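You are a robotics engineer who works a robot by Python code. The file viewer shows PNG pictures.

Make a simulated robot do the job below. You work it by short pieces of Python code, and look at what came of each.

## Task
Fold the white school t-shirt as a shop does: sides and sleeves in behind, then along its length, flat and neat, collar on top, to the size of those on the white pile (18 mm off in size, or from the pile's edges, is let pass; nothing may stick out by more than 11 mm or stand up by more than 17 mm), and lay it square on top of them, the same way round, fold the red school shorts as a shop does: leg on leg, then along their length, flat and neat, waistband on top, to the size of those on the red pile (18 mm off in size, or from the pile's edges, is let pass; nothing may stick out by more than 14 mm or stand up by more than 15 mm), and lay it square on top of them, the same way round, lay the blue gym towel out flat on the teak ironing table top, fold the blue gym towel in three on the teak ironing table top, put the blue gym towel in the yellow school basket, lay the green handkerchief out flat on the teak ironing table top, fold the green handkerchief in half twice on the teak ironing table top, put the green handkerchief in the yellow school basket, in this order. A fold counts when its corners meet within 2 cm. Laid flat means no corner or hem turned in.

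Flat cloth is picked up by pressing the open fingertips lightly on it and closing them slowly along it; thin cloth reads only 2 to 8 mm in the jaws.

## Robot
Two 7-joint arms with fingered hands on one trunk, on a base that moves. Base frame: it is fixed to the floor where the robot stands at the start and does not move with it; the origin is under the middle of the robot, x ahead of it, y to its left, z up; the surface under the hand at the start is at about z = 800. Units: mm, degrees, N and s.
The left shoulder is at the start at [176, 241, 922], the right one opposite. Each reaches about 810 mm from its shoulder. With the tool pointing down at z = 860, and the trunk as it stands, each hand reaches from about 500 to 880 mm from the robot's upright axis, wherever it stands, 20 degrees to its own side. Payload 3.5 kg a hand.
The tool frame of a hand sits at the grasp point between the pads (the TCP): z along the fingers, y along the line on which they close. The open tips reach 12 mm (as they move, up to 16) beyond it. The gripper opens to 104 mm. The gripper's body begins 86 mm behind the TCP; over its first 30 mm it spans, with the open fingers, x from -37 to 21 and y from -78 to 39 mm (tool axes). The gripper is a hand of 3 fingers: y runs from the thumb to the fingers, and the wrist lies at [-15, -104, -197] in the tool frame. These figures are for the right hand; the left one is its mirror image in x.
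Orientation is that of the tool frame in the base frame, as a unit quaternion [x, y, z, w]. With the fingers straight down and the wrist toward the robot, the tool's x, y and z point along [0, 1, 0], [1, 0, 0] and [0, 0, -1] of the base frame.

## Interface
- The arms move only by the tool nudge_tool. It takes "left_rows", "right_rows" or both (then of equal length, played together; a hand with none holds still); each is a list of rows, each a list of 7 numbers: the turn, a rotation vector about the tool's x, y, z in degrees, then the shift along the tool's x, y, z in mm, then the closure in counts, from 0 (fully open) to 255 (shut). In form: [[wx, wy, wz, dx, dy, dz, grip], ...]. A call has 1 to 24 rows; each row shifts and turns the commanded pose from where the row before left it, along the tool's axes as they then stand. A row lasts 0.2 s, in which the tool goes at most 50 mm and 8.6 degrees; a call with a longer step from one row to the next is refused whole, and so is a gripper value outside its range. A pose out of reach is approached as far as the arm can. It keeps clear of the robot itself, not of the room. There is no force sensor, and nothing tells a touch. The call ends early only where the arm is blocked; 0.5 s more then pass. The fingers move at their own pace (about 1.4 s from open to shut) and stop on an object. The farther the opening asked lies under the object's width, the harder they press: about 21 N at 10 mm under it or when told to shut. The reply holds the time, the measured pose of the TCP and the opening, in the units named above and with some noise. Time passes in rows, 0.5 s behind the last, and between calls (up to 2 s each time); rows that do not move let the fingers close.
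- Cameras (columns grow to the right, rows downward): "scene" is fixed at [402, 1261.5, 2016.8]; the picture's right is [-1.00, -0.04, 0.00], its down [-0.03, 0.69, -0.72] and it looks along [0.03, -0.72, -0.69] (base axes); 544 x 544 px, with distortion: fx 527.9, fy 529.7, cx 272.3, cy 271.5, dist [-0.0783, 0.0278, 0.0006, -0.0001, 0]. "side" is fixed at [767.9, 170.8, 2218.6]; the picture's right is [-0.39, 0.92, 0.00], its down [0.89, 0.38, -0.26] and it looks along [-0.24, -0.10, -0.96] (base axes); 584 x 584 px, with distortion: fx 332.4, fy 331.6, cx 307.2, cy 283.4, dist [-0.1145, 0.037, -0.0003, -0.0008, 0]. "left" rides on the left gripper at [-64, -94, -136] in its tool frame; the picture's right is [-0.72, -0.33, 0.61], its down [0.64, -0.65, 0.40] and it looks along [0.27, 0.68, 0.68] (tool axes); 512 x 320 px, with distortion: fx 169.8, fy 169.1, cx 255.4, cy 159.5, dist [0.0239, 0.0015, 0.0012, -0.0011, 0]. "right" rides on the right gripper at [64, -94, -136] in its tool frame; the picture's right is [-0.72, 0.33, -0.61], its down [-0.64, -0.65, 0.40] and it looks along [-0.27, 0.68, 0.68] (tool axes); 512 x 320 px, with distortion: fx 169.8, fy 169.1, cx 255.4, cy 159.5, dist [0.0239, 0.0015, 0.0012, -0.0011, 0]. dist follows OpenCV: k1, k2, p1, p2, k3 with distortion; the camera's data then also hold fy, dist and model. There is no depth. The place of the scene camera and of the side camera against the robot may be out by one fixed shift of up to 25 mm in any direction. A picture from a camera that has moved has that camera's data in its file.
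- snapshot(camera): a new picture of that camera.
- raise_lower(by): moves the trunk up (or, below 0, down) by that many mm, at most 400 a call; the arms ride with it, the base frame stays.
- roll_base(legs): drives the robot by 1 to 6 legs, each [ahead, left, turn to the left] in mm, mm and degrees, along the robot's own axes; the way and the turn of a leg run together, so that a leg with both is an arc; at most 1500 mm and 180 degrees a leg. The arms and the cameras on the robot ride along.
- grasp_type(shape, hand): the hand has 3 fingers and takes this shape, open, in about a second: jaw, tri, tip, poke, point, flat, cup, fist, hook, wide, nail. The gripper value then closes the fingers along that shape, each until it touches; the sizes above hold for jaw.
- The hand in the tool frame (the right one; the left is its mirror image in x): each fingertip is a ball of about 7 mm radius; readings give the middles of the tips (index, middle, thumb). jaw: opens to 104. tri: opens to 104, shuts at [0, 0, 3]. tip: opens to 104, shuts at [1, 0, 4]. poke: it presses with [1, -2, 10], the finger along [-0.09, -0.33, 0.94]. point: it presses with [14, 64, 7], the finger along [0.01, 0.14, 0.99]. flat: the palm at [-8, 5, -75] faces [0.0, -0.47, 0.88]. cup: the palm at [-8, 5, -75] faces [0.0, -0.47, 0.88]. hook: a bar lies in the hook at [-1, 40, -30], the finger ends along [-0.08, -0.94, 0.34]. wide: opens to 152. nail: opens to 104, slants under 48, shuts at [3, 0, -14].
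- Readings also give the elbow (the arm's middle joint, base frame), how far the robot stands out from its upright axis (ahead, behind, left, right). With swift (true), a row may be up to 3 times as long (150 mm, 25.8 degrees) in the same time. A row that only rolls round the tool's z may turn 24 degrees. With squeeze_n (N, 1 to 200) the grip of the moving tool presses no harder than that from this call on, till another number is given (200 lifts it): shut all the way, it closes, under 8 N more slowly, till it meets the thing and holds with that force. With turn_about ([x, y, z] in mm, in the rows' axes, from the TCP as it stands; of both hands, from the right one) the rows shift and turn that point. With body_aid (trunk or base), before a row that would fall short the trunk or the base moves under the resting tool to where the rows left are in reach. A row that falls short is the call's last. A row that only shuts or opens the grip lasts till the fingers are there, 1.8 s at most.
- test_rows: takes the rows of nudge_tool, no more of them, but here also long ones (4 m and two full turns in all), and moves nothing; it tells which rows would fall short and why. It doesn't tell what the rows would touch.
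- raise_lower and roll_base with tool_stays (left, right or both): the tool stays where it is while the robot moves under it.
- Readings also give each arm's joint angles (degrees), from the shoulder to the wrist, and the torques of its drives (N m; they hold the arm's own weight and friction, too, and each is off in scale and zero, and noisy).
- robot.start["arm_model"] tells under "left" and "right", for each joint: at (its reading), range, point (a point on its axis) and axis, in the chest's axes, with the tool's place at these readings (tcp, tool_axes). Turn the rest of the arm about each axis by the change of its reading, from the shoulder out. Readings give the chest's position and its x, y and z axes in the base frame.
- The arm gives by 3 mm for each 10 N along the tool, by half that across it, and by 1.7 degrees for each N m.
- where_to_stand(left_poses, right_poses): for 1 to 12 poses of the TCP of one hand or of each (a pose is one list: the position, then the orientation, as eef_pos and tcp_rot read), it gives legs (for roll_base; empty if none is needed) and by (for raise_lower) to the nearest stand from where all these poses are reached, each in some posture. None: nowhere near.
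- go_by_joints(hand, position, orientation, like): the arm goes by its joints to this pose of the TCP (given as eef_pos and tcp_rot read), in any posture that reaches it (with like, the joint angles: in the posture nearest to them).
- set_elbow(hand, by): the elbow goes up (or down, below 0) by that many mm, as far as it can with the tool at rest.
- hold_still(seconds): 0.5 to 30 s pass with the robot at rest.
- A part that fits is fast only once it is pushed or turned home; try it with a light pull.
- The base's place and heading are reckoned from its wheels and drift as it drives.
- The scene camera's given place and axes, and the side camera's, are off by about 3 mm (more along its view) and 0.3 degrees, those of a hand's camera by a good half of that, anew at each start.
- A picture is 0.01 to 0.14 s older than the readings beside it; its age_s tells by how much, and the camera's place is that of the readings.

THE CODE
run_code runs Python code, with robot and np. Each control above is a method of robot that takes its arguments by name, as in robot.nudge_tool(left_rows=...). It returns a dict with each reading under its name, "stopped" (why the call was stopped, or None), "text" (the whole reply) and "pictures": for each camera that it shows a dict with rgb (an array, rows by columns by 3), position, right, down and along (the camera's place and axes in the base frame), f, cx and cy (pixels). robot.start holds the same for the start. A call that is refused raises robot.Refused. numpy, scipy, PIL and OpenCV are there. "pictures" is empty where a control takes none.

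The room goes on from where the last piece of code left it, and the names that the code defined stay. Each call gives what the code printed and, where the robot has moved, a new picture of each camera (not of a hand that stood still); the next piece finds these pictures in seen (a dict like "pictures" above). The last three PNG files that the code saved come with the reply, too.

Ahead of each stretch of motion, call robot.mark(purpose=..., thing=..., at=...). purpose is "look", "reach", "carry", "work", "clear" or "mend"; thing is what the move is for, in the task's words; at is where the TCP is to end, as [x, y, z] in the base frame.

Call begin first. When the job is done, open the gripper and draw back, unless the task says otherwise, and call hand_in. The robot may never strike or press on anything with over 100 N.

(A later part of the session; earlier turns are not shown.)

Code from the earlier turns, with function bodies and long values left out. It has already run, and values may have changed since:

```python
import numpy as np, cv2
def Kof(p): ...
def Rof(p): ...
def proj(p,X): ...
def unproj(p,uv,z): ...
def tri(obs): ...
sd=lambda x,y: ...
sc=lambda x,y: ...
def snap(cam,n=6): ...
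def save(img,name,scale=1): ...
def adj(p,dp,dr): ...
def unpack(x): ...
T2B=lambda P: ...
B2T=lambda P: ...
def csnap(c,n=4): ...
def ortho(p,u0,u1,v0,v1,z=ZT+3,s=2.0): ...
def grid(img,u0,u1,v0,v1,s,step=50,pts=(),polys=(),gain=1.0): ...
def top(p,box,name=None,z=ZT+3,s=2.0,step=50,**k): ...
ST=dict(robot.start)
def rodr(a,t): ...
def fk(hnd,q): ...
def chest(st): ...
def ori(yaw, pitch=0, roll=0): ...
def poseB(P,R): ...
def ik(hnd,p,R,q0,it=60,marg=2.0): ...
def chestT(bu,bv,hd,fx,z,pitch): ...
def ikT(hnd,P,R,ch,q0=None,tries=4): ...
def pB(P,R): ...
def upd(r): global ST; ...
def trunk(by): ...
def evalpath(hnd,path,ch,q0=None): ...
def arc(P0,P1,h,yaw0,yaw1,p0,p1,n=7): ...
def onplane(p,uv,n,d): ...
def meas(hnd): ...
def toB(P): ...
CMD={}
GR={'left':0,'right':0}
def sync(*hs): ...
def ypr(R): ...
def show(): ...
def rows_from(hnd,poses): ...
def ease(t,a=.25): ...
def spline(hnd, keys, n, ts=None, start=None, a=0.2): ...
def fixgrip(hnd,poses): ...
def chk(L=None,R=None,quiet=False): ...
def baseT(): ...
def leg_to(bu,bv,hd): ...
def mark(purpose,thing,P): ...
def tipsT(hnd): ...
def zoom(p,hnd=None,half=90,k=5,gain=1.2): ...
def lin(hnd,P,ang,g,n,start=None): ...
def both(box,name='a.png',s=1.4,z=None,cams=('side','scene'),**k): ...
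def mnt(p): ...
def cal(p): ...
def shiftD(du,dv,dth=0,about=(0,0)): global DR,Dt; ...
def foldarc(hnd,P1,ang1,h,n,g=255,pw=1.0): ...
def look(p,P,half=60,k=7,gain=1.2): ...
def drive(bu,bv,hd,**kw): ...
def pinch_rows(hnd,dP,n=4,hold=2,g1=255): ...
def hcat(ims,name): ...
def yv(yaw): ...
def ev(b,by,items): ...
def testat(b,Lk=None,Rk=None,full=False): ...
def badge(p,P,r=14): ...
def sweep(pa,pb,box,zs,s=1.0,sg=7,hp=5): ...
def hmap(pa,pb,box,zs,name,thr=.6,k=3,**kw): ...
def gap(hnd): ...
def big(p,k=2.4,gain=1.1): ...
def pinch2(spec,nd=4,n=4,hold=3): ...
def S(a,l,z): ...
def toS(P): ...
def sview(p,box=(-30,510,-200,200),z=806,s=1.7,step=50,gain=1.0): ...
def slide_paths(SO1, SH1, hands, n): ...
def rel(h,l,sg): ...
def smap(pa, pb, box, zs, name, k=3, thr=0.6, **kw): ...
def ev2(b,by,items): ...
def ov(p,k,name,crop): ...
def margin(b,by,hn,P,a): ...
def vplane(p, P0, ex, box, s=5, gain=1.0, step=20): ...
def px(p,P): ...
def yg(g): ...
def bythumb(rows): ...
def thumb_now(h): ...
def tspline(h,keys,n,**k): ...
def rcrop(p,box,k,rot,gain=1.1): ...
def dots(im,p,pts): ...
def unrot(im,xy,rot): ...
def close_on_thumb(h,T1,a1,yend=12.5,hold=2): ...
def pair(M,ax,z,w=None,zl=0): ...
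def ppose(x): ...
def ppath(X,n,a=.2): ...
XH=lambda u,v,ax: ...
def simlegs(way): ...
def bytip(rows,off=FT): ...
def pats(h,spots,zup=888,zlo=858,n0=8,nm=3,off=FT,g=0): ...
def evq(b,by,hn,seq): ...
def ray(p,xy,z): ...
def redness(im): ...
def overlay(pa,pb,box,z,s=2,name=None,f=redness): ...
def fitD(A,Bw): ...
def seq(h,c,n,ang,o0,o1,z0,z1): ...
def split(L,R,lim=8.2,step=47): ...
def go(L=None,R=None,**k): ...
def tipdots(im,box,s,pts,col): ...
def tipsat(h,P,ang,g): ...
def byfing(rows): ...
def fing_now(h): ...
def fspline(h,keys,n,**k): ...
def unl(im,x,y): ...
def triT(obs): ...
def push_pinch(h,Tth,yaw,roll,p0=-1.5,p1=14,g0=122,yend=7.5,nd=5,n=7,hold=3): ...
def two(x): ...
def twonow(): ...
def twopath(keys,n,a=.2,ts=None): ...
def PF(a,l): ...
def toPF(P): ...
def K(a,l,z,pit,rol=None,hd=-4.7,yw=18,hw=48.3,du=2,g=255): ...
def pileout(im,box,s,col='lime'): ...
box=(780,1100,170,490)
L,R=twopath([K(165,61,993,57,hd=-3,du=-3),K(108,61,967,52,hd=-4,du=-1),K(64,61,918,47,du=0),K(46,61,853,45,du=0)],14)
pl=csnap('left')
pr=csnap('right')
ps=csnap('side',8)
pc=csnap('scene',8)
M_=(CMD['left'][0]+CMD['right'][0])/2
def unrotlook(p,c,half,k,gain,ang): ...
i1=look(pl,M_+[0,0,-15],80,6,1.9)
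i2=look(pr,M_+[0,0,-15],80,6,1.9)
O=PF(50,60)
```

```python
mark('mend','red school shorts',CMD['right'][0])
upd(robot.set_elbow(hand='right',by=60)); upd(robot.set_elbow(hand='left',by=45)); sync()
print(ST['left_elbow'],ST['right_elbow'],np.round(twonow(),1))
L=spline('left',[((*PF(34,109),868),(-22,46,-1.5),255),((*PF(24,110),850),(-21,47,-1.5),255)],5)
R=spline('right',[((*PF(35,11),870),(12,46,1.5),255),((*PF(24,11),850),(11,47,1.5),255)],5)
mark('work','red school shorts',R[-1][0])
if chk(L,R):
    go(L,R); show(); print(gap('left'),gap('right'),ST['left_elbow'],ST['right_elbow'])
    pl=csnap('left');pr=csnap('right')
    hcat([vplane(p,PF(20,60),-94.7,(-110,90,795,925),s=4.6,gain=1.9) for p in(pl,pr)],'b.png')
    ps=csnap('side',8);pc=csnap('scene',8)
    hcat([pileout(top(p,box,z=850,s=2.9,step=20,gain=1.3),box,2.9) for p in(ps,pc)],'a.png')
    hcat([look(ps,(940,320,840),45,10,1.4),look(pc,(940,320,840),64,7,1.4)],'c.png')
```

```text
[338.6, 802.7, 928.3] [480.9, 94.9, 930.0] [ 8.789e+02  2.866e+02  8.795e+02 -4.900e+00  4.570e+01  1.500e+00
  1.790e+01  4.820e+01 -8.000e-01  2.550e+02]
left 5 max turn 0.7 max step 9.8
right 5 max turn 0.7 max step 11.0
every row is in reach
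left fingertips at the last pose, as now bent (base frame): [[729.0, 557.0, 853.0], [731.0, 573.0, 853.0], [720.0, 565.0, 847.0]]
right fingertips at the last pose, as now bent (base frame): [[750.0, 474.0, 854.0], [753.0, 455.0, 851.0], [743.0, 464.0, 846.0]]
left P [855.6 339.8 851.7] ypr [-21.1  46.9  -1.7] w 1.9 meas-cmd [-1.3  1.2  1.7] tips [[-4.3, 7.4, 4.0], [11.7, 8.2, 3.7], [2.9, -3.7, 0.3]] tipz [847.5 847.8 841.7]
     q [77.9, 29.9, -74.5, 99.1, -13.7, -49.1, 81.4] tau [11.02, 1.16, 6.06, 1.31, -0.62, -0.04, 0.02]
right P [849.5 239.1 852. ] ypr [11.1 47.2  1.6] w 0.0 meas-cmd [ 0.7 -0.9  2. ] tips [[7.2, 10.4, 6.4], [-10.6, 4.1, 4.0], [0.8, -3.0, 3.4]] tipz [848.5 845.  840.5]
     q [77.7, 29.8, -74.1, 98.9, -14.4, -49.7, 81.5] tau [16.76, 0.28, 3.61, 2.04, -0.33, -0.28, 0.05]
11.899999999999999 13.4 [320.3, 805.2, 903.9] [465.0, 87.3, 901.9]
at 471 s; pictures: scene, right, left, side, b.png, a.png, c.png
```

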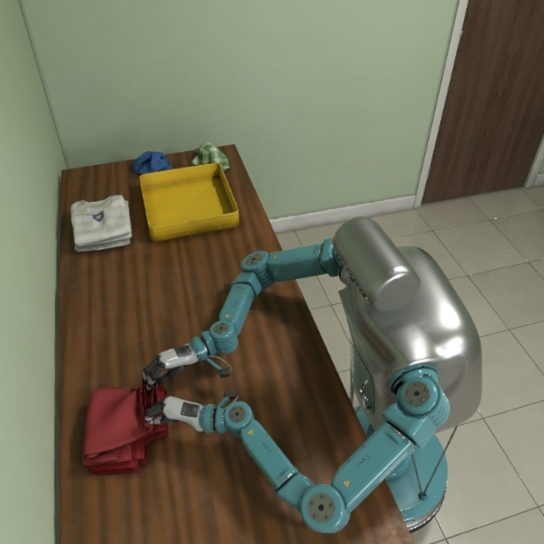

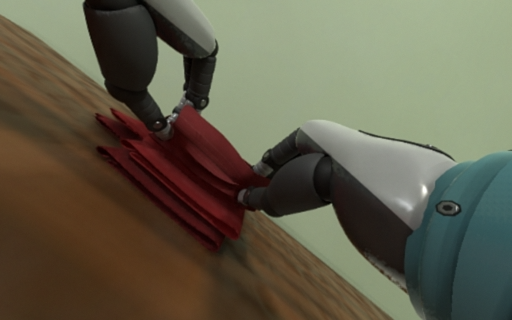

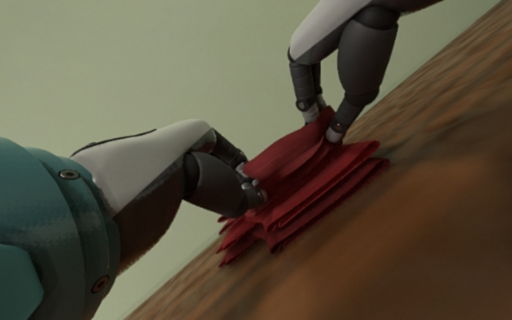

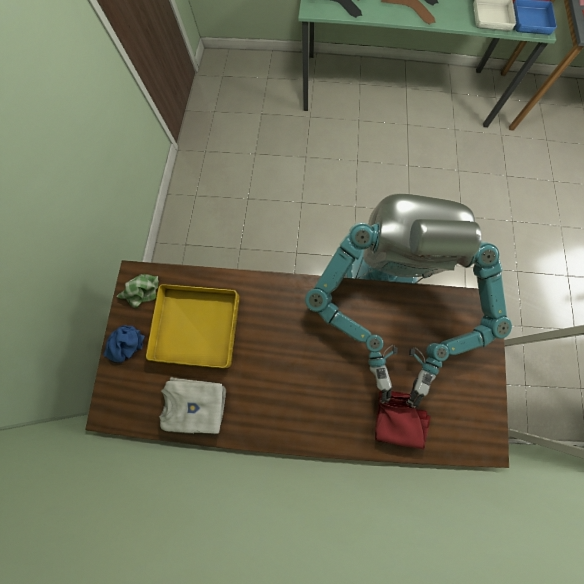

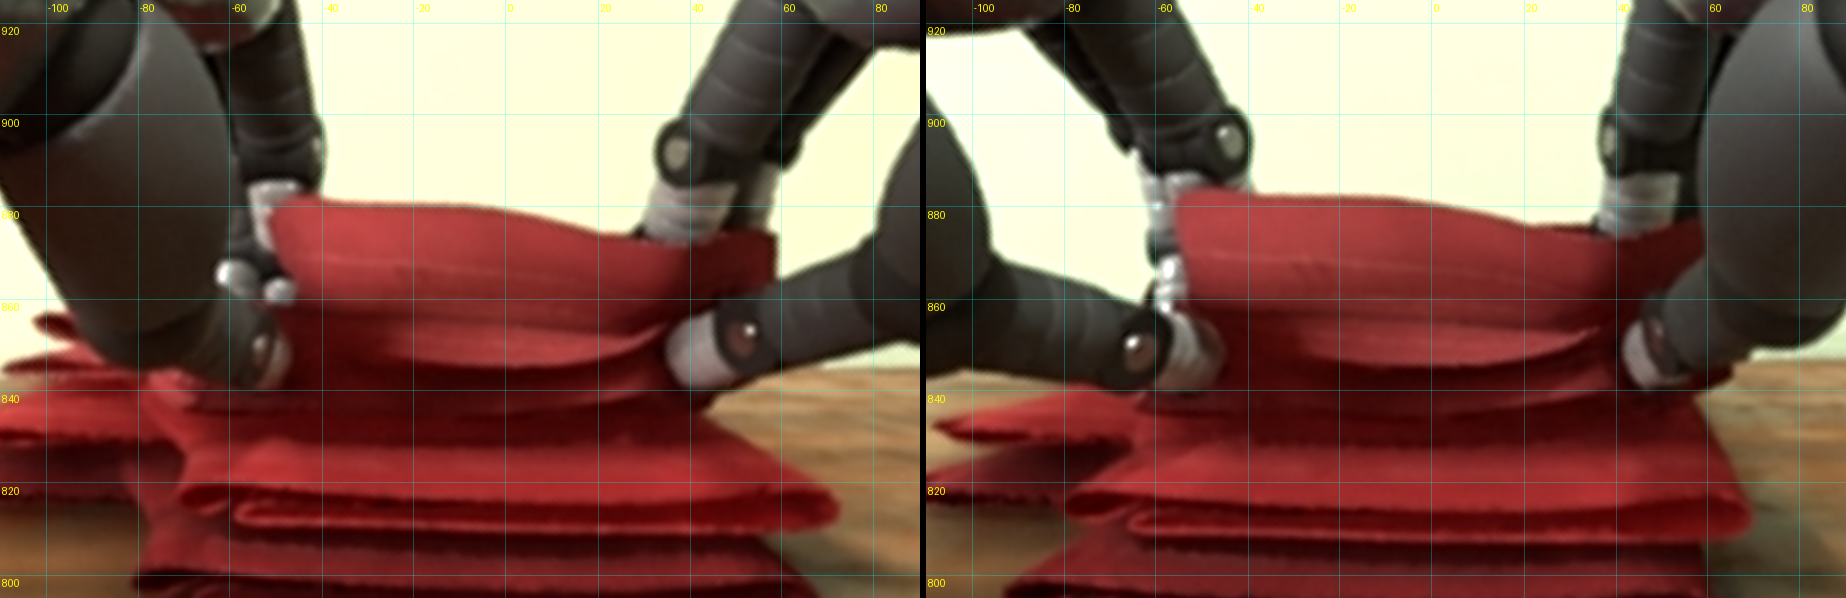

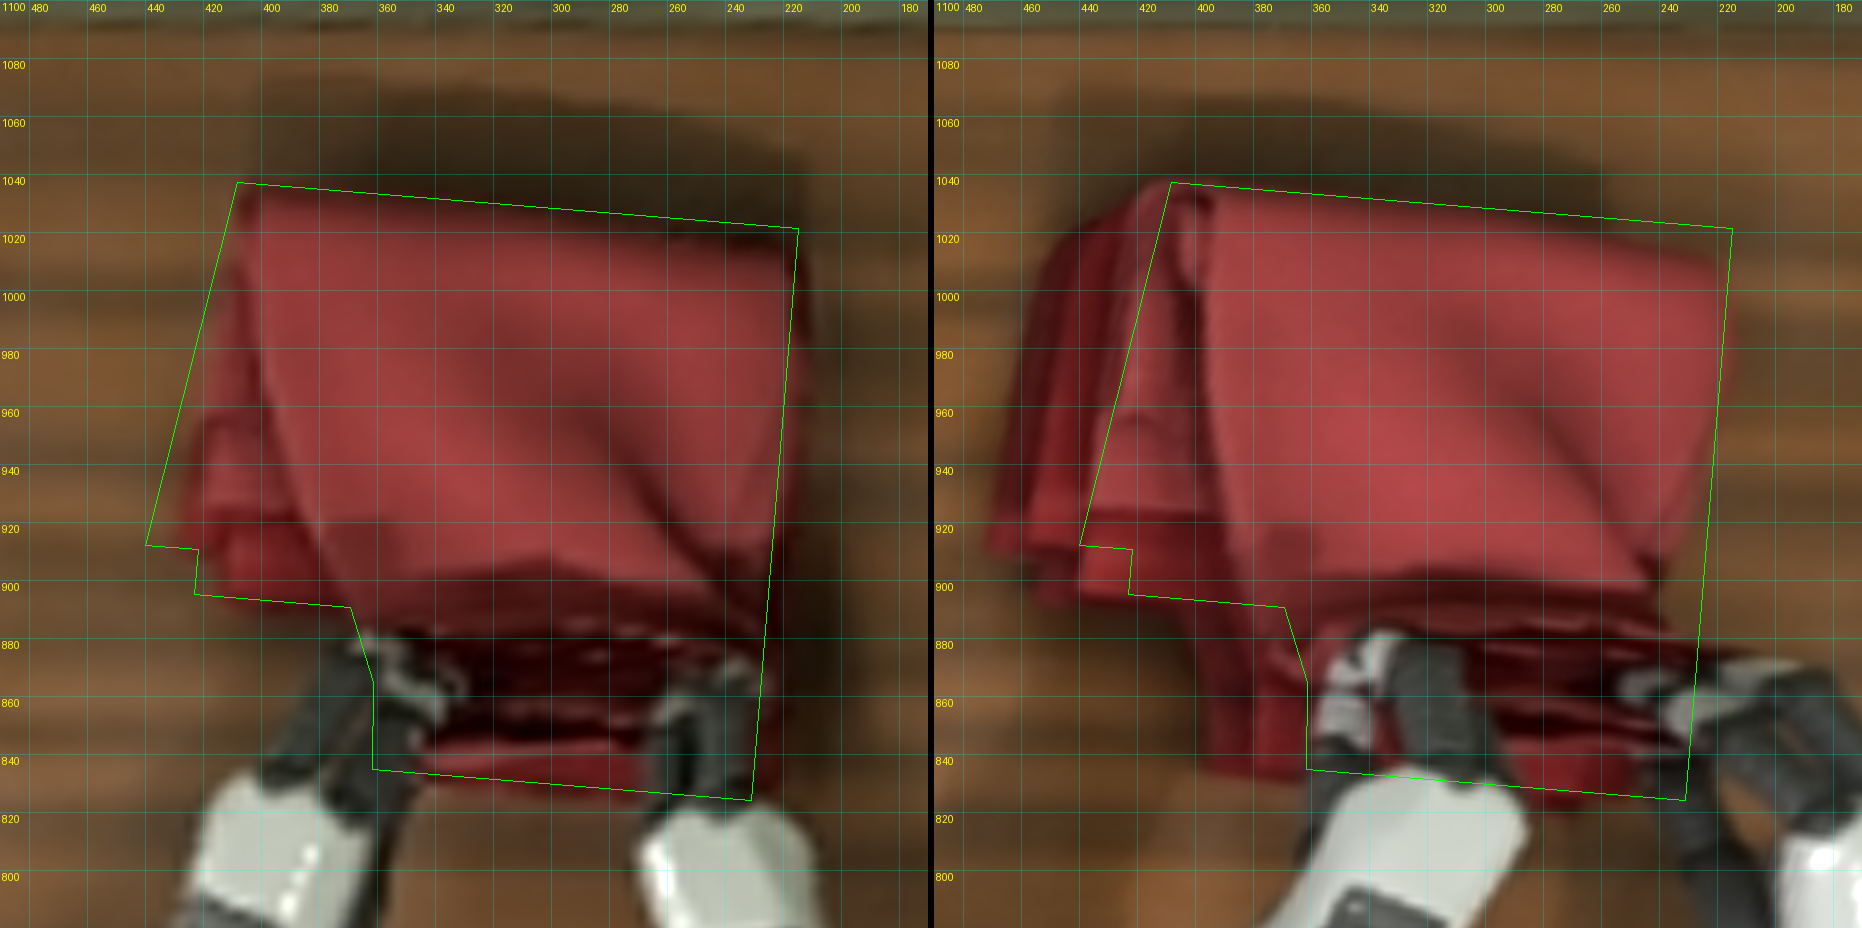

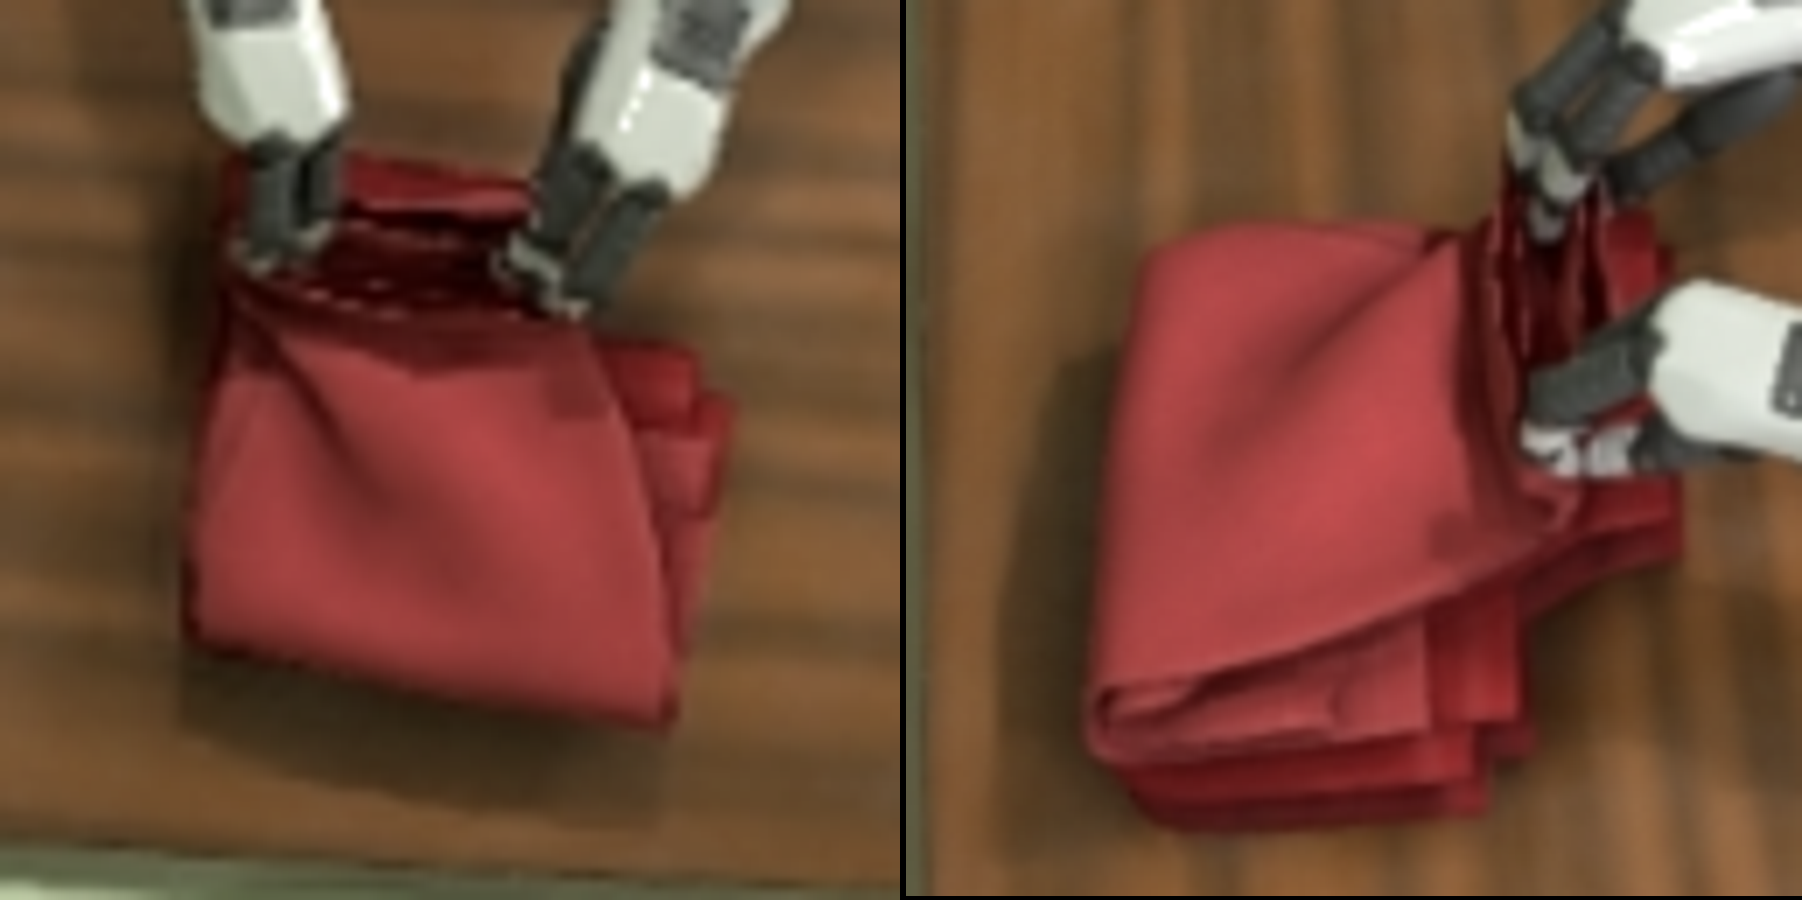

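```python
L=[];R=[]
for h,out,l0,yw,ro in(('left',L,110,-21,-1.5),('right',R,11,11,1.5)):
    P0,R0=CMD[h]; d=np.r_[yv(-4.7)[:2]*(4 if h=='right' else 0),0]
    out+=[(P0+d*.5,R0,225),(P0+d+[0,0,2],R0,195),(P0+d+[0,0,5],R0,180)]
    out+=spline(h,[((*PF(24,l0),885),(yw,38,ro*2),170),((*PF(30,l0+(-4 if h=='left' else 8)),915),(yw,22,ro*4),150)],7,start=(out[-1][0],ypr(R0),180))
mark('clear','red school shorts',R[-1][0])
if chk(L,R):
    go(L,R); show(); print(ST['left_elbow'],ST['right_elbow'])
    pl=csnap('left');pr=csnap('right')
    hcat([big(pl,1.9),big(pr,1.9)],'b.png')
    ps=csnap('side',8);pc=csnap('scene',8)
    hcat([pileout(top(p,box,z=845,s=2.9,step=20,gain=1.3),box,2.9) for p in(ps,pc)],'a.png')
    hcat([look(ps,(940,320,840),45,10,1.4),look(pc,(940,320,840),64,7,1.4)],'c.png')
```

```text
left 10 max turn 4.5 max step 14.8
right 10 max turn 4.5 max step 15.0
every row is in reach
left fingertips at the last pose, as now bent (base frame): [[736.0, 554.0, 915.0], [738.0, 570.0, 914.0], [725.0, 562.0, 913.0]]
right fingertips at the last pose, as now bent (base frame): [[755.0, 484.0, 915.0], [757.0, 465.0, 912.0], [746.0, 472.0, 912.0]]
left P [860.5 334.2 915.6] ypr [-20.9  22.2  -5.9] w 42.1 meas-cmd [-2.1  0.   0.6] tips [[-5.4, 27.5, 3.6], [11.7, 28.8, 3.8], [0.0, -28.7, 3.1]] tipz [916.2 914.7 894.9]
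     q [100.5, 25.9, -75.3, 89.1, 40.9, -58.0, 57.1] tau [13.04, 0.84, 6.58, 0.85, -0.59, 0.51, 0.11]
right P [856.8 246.1 916.3] ypr [11.2 22.   6.4] w 43.0 meas-cmd [ 1.3 -1.4  1.3] tips [[5.6, 28.1, 4.1], [-10.8, 28.5, 4.6], [-0.4, -29.5, 3.2]] tipz [916.6 914.5 895.3]
     q [99.7, 25.6, -74.2, 88.6, 40.5, -58.8, 57.0] tau [20.52, -0.09, 4.42, 1.46, -0.47, 0.73, 0.18]
[363.3, 797.2, 1004.2] [503.4, 115.3, 997.0]
at 474 s; pictures: scene, right, left, side, b.png, a.png, c.png
```

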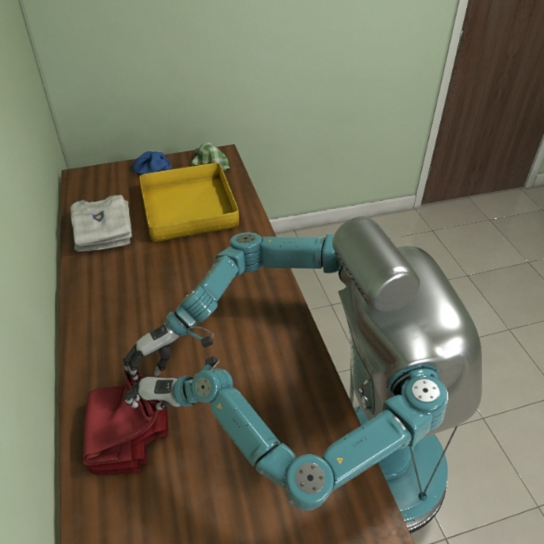

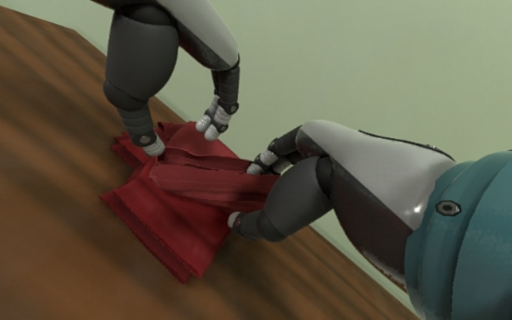

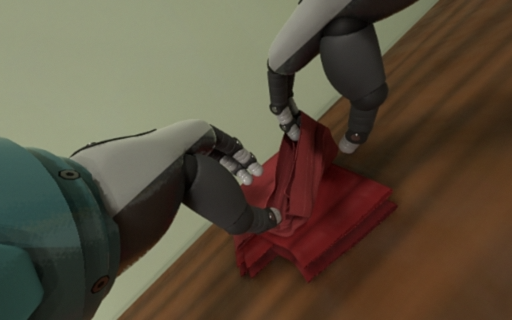

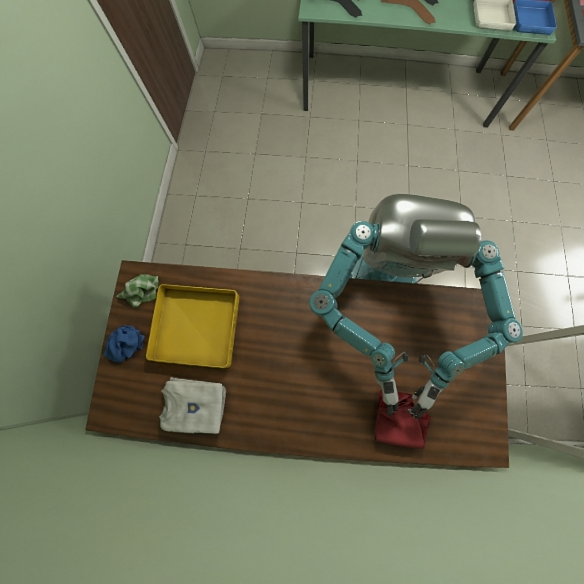

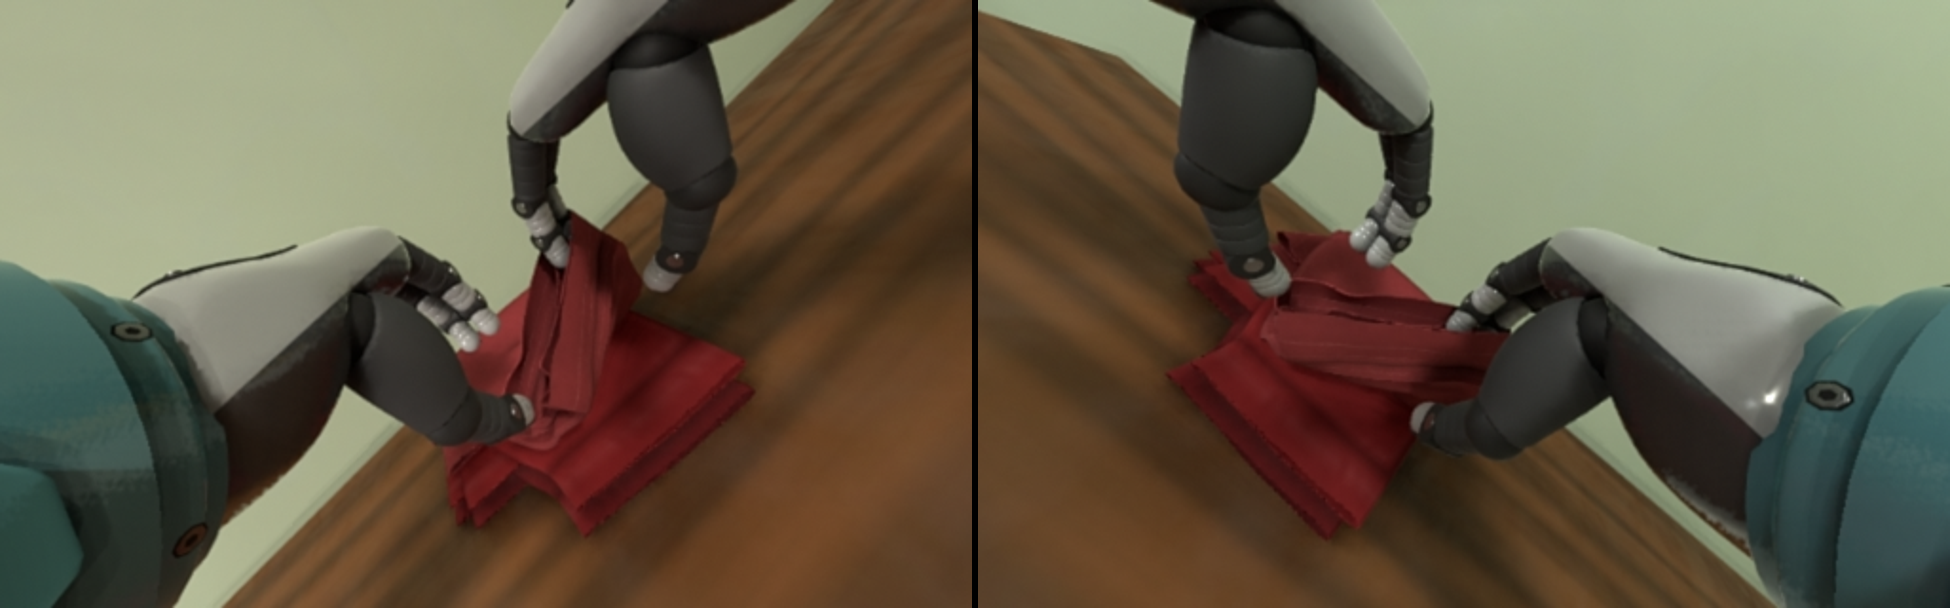

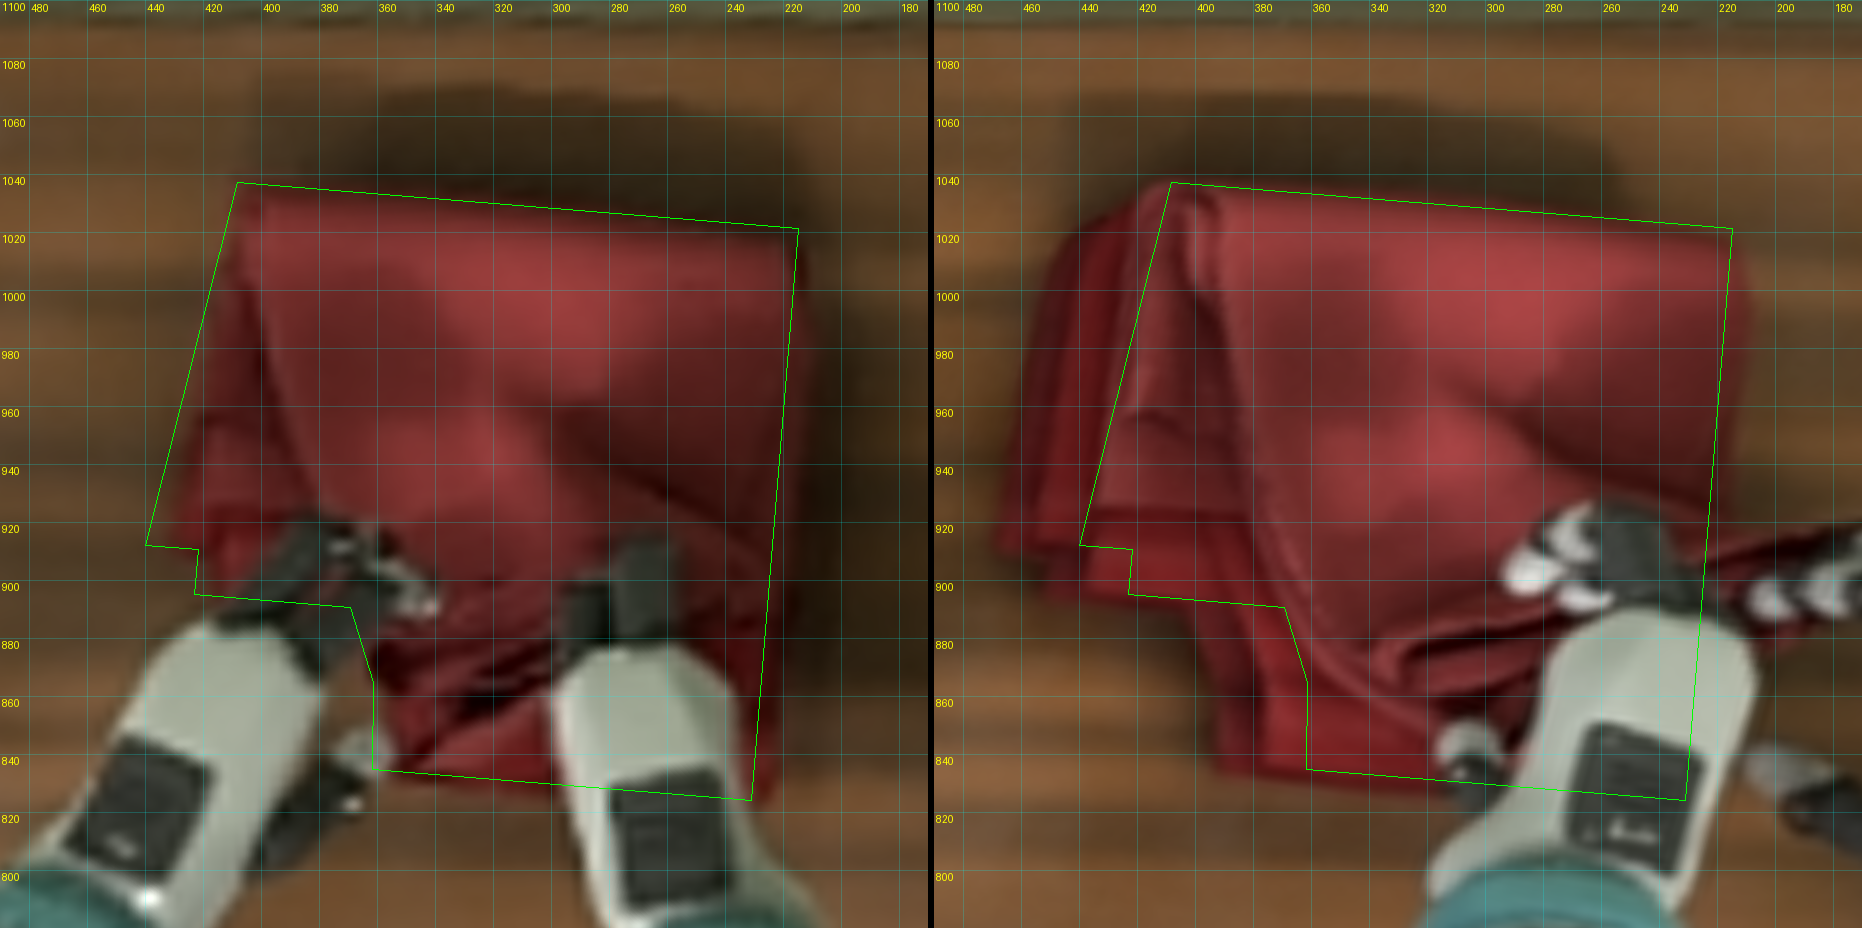

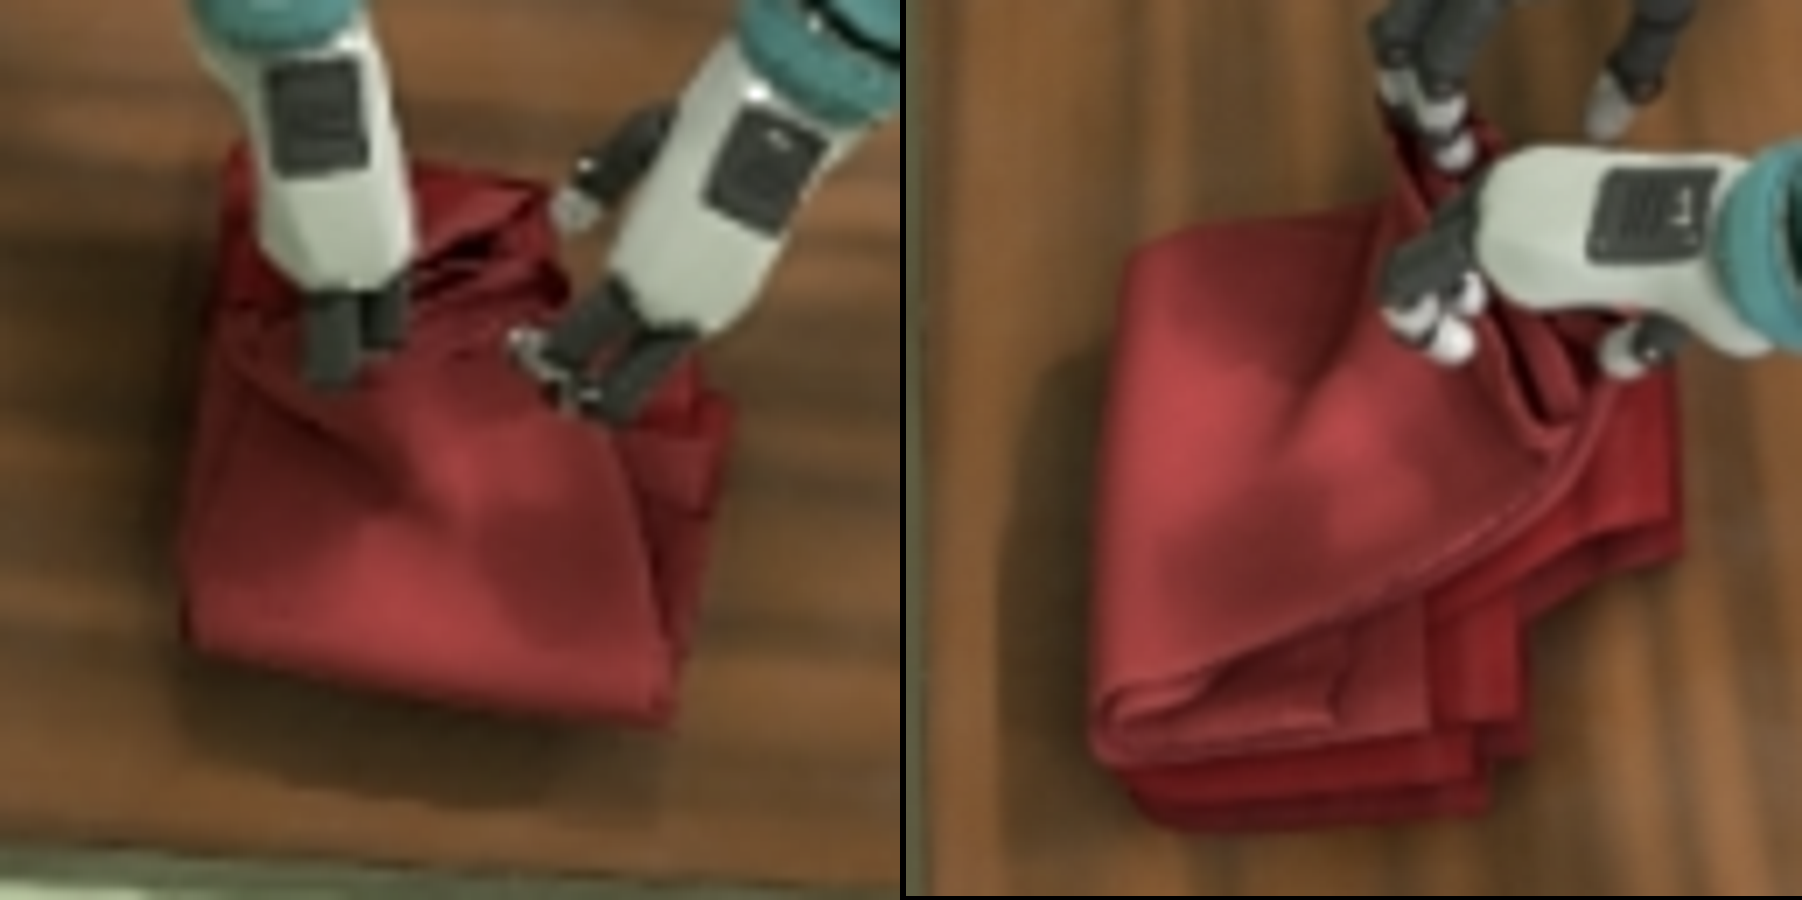

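```python
pl=csnap('left',8);pr=csnap('right',8)
T=tipsT('right'); c=(T[0]+T[1])/2
i1=look(pl,c+[0,10,-15],48,10,2.0); i2=look(pr,c+[0,10,-15],48,10,2.0); dots(i1,pl,[(t,'lime') for t in T]); dots(i2,pr,[(t,'lime') for t in T]); hcat([i1,i2],'a.png'); print(np.round(T,1),[np.round(toPF(t),1) for t in T])
hcat([dots(look(ps,c,24,20,1.7),ps,[(t,'lime') for t in T]),dots(look(pc,c,32,15,1.7),pc,[(t,'lime') for t in T])],'b.png')
```

```text
[[882.9 256.2 923.6]
 [886.6 240.3 921.5]
 [830.9 242.1 902.3]] [array([56.7, 29.9]), array([61.6, 14.4]), array([ 6. , 11.7])]
at 474 s; pictures: a.png, b.png
```

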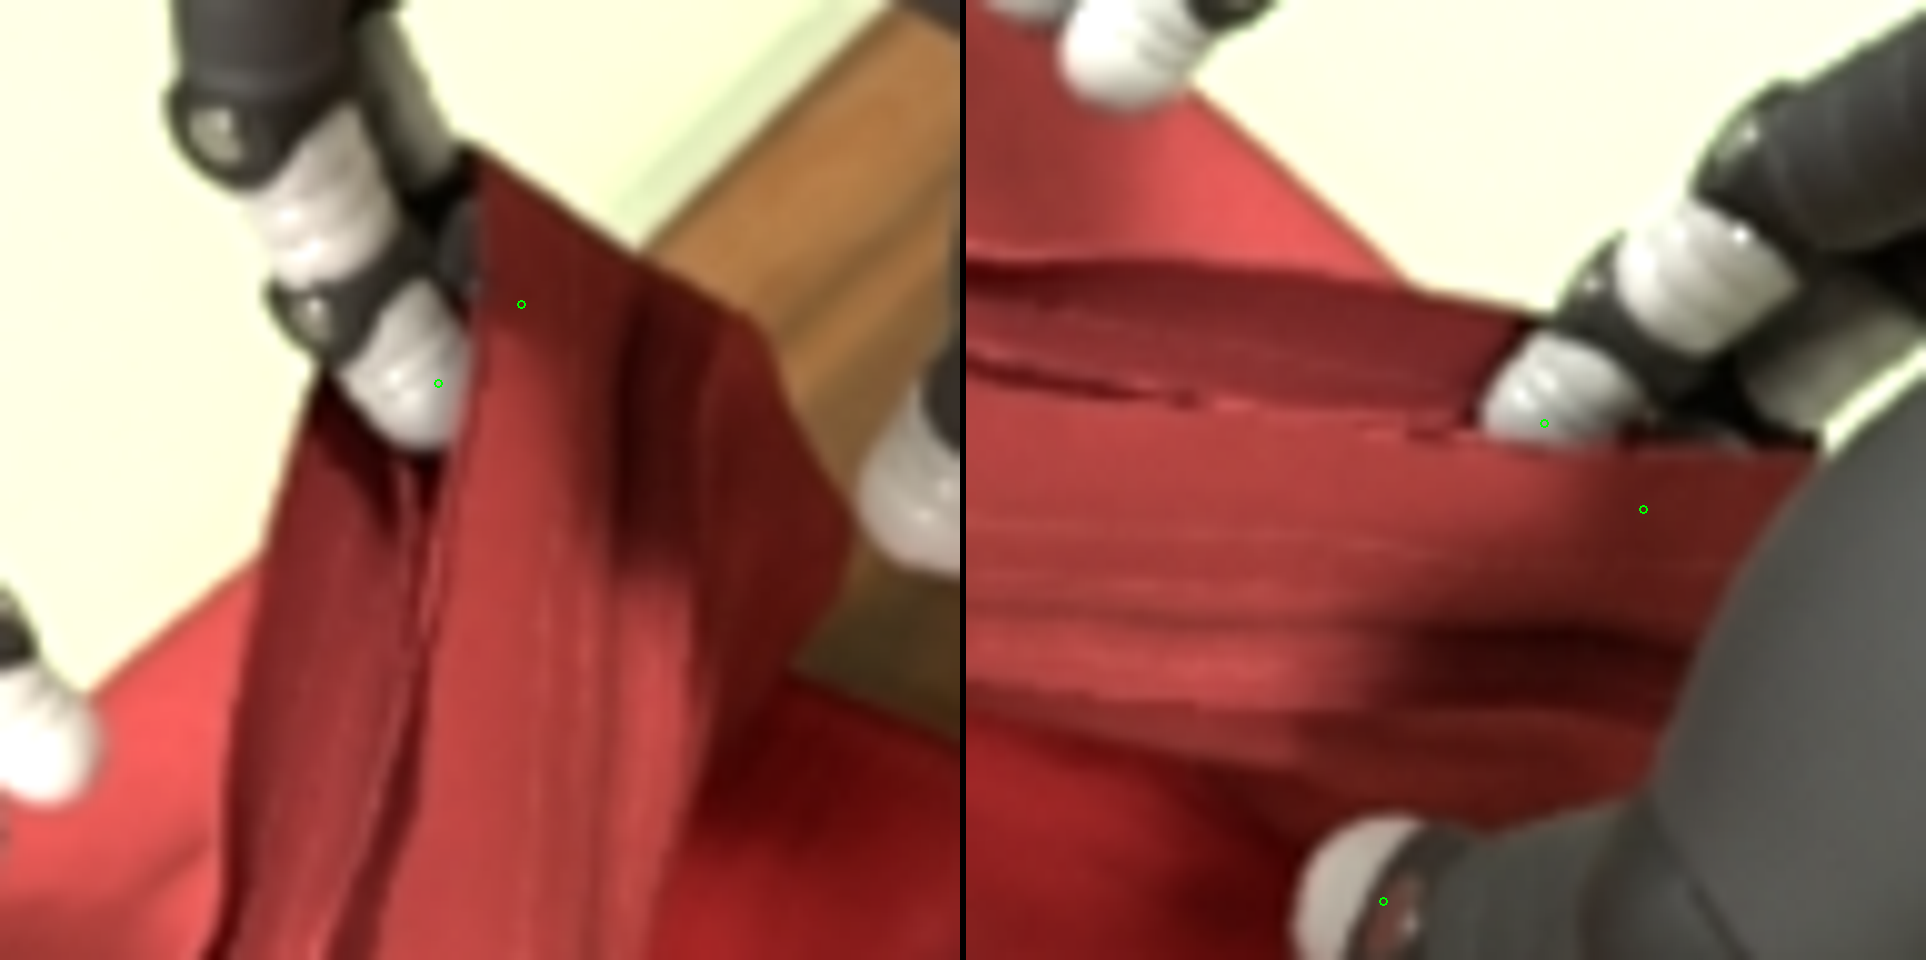

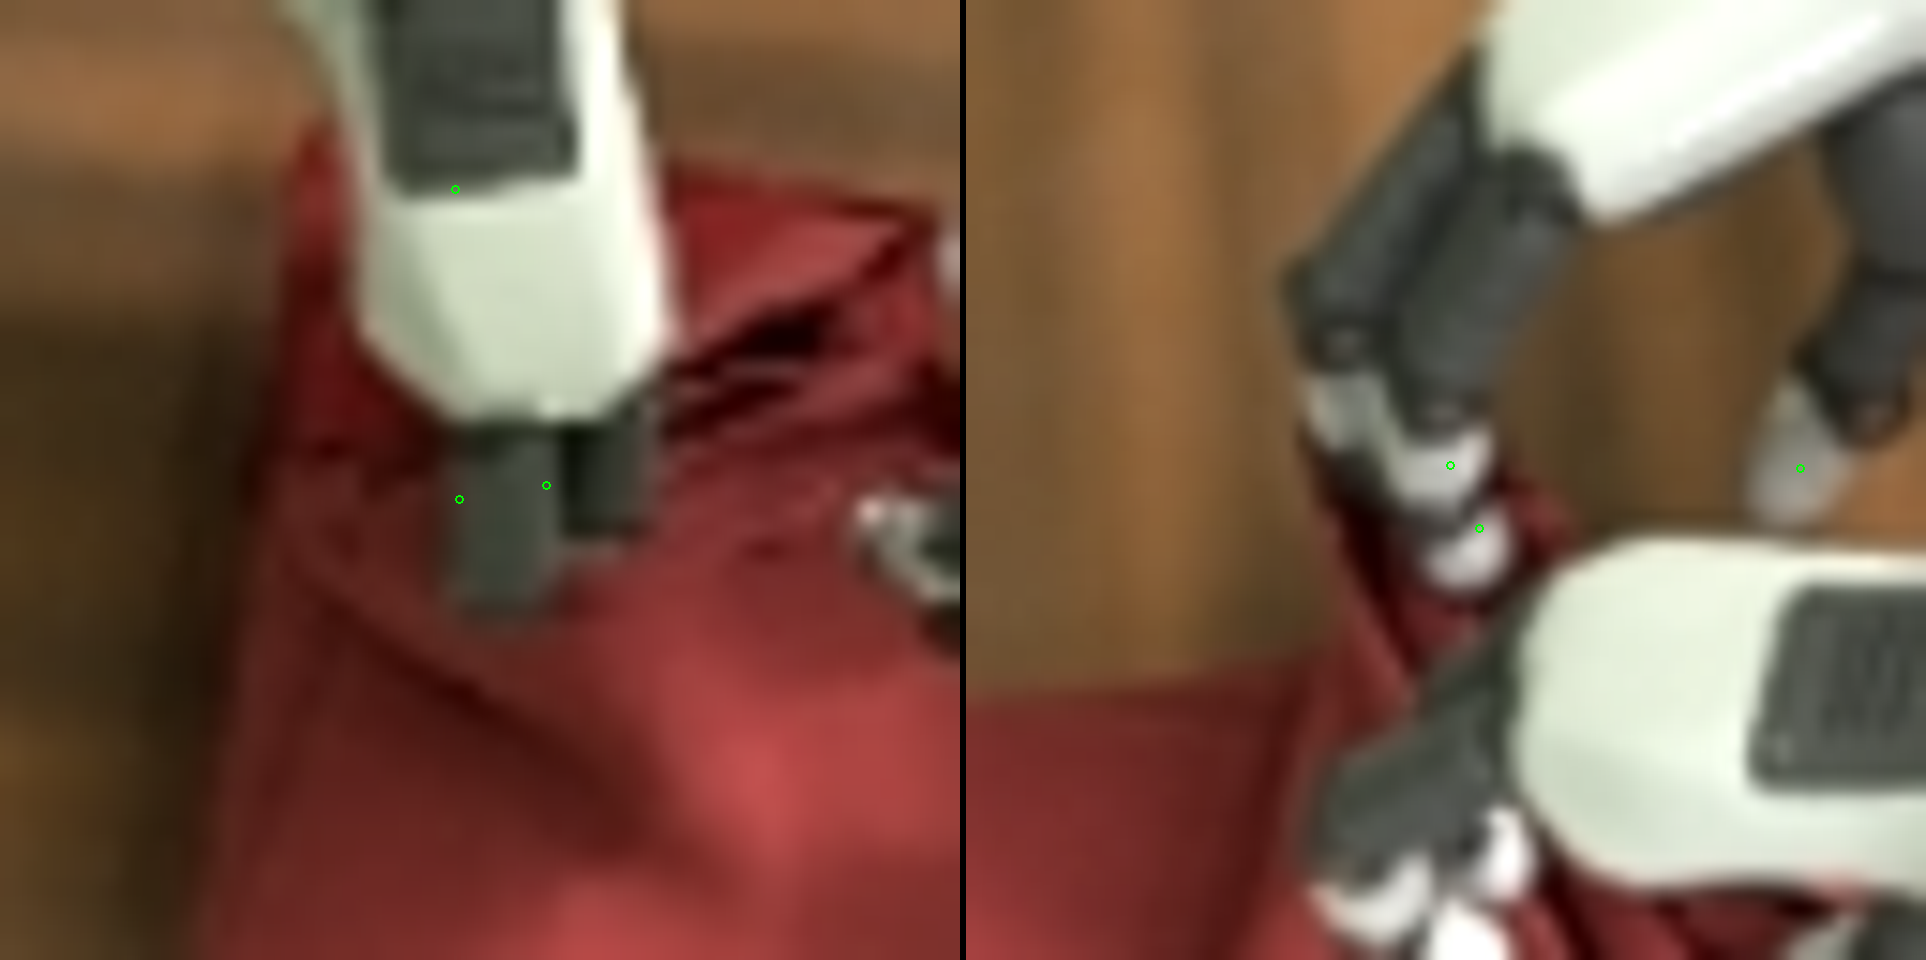

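```python
L=spline('left',[((*PF(70,98),925),(-26,22,-10),215),((*PF(108,80),895),(-30,22,-14),255),((*PF(112,76),859),(-30,22,-14),255)],10)
R=fspline('right',[((*PF(50,18),914),(11,24,8),150),((*PF(34,18),898),(11,26,8),150)],10)
L2=[L[-1]]*8
st=(np.r_[PF(34,18),898],(11,26,8),150)
R2=byfing(spline('right',[((*PF(20,32),902),(11,28,10),125),((*PF(6,40),930),(11,28,12),110)],8,start=st))
mark('mend','red school shorts',R2[-1][0])
if chk(L+L2,R+R2):
    go(L+L2,R+R2); show(); print(ST['left_elbow'],ST['right_elbow'])
    pl=csnap('left');pr=csnap('right')
    hcat([big(pl,1.9),big(pr,1.9)],'b.png')
    ps=csnap('side',8);pc=csnap('scene',8)
    hcat([look(ps,(940,320,840),45,10,1.4),look(pc,(940,320,840),64,7,1.4)],'c.png')
```

```text
left 18 max turn 2.4 max step 18.3
right 18 max turn 1.2 max step 9.2
every row is in reach
left fingertips at the last pose, as now bent (base frame): [[840.0, 534.0, 868.0], [845.0, 550.0, 864.0], [789.0, 548.0, 846.0]]
right fingertips at the last pose, as now bent (base frame): [[710.0, 490.0, 927.0], [718.0, 476.0, 923.0], [665.0, 467.0, 901.0]]
left P [941.9 298.1 860. ] ypr [-30.1  22.1 -13.9] w 0.0 meas-cmd [0.1 0.6 1. ] tips [[-6.2, 3.4, 4.8], [9.8, 0.1, 2.4], [0.4, -1.5, 1.4]] tipz [851.4 848.5 851.1]
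     q [96.9, 10.2, -72.7, 47.3, 70.2, -33.9, 18.0] tau [15.26, 0.06, 4.79, 1.59, -0.02, 0.77, 0.07]
right P [800.8 265.6 915.3] ypr [11.3 27.9 12.1] w 58.9 meas-cmd [ 2.2 -1.1 -0.5] tips [[6.0, 36.3, 3.7], [-11.4, 37.3, 3.3], [-0.1, -37.7, 3.1]] tipz [923.  920.1 888.3]
     q [92.8, 31.0, -71.7, 107.6, 27.6, -63.8, 72.2] tau [18.93, -0.66, 4.25, 1.51, -0.54, 0.62, 0.15]
[394.2, 718.7, 982.9] [489.6, 86.7, 972.0]
at 479 s; pictures: scene, right, left, side, b.png, c.png
```

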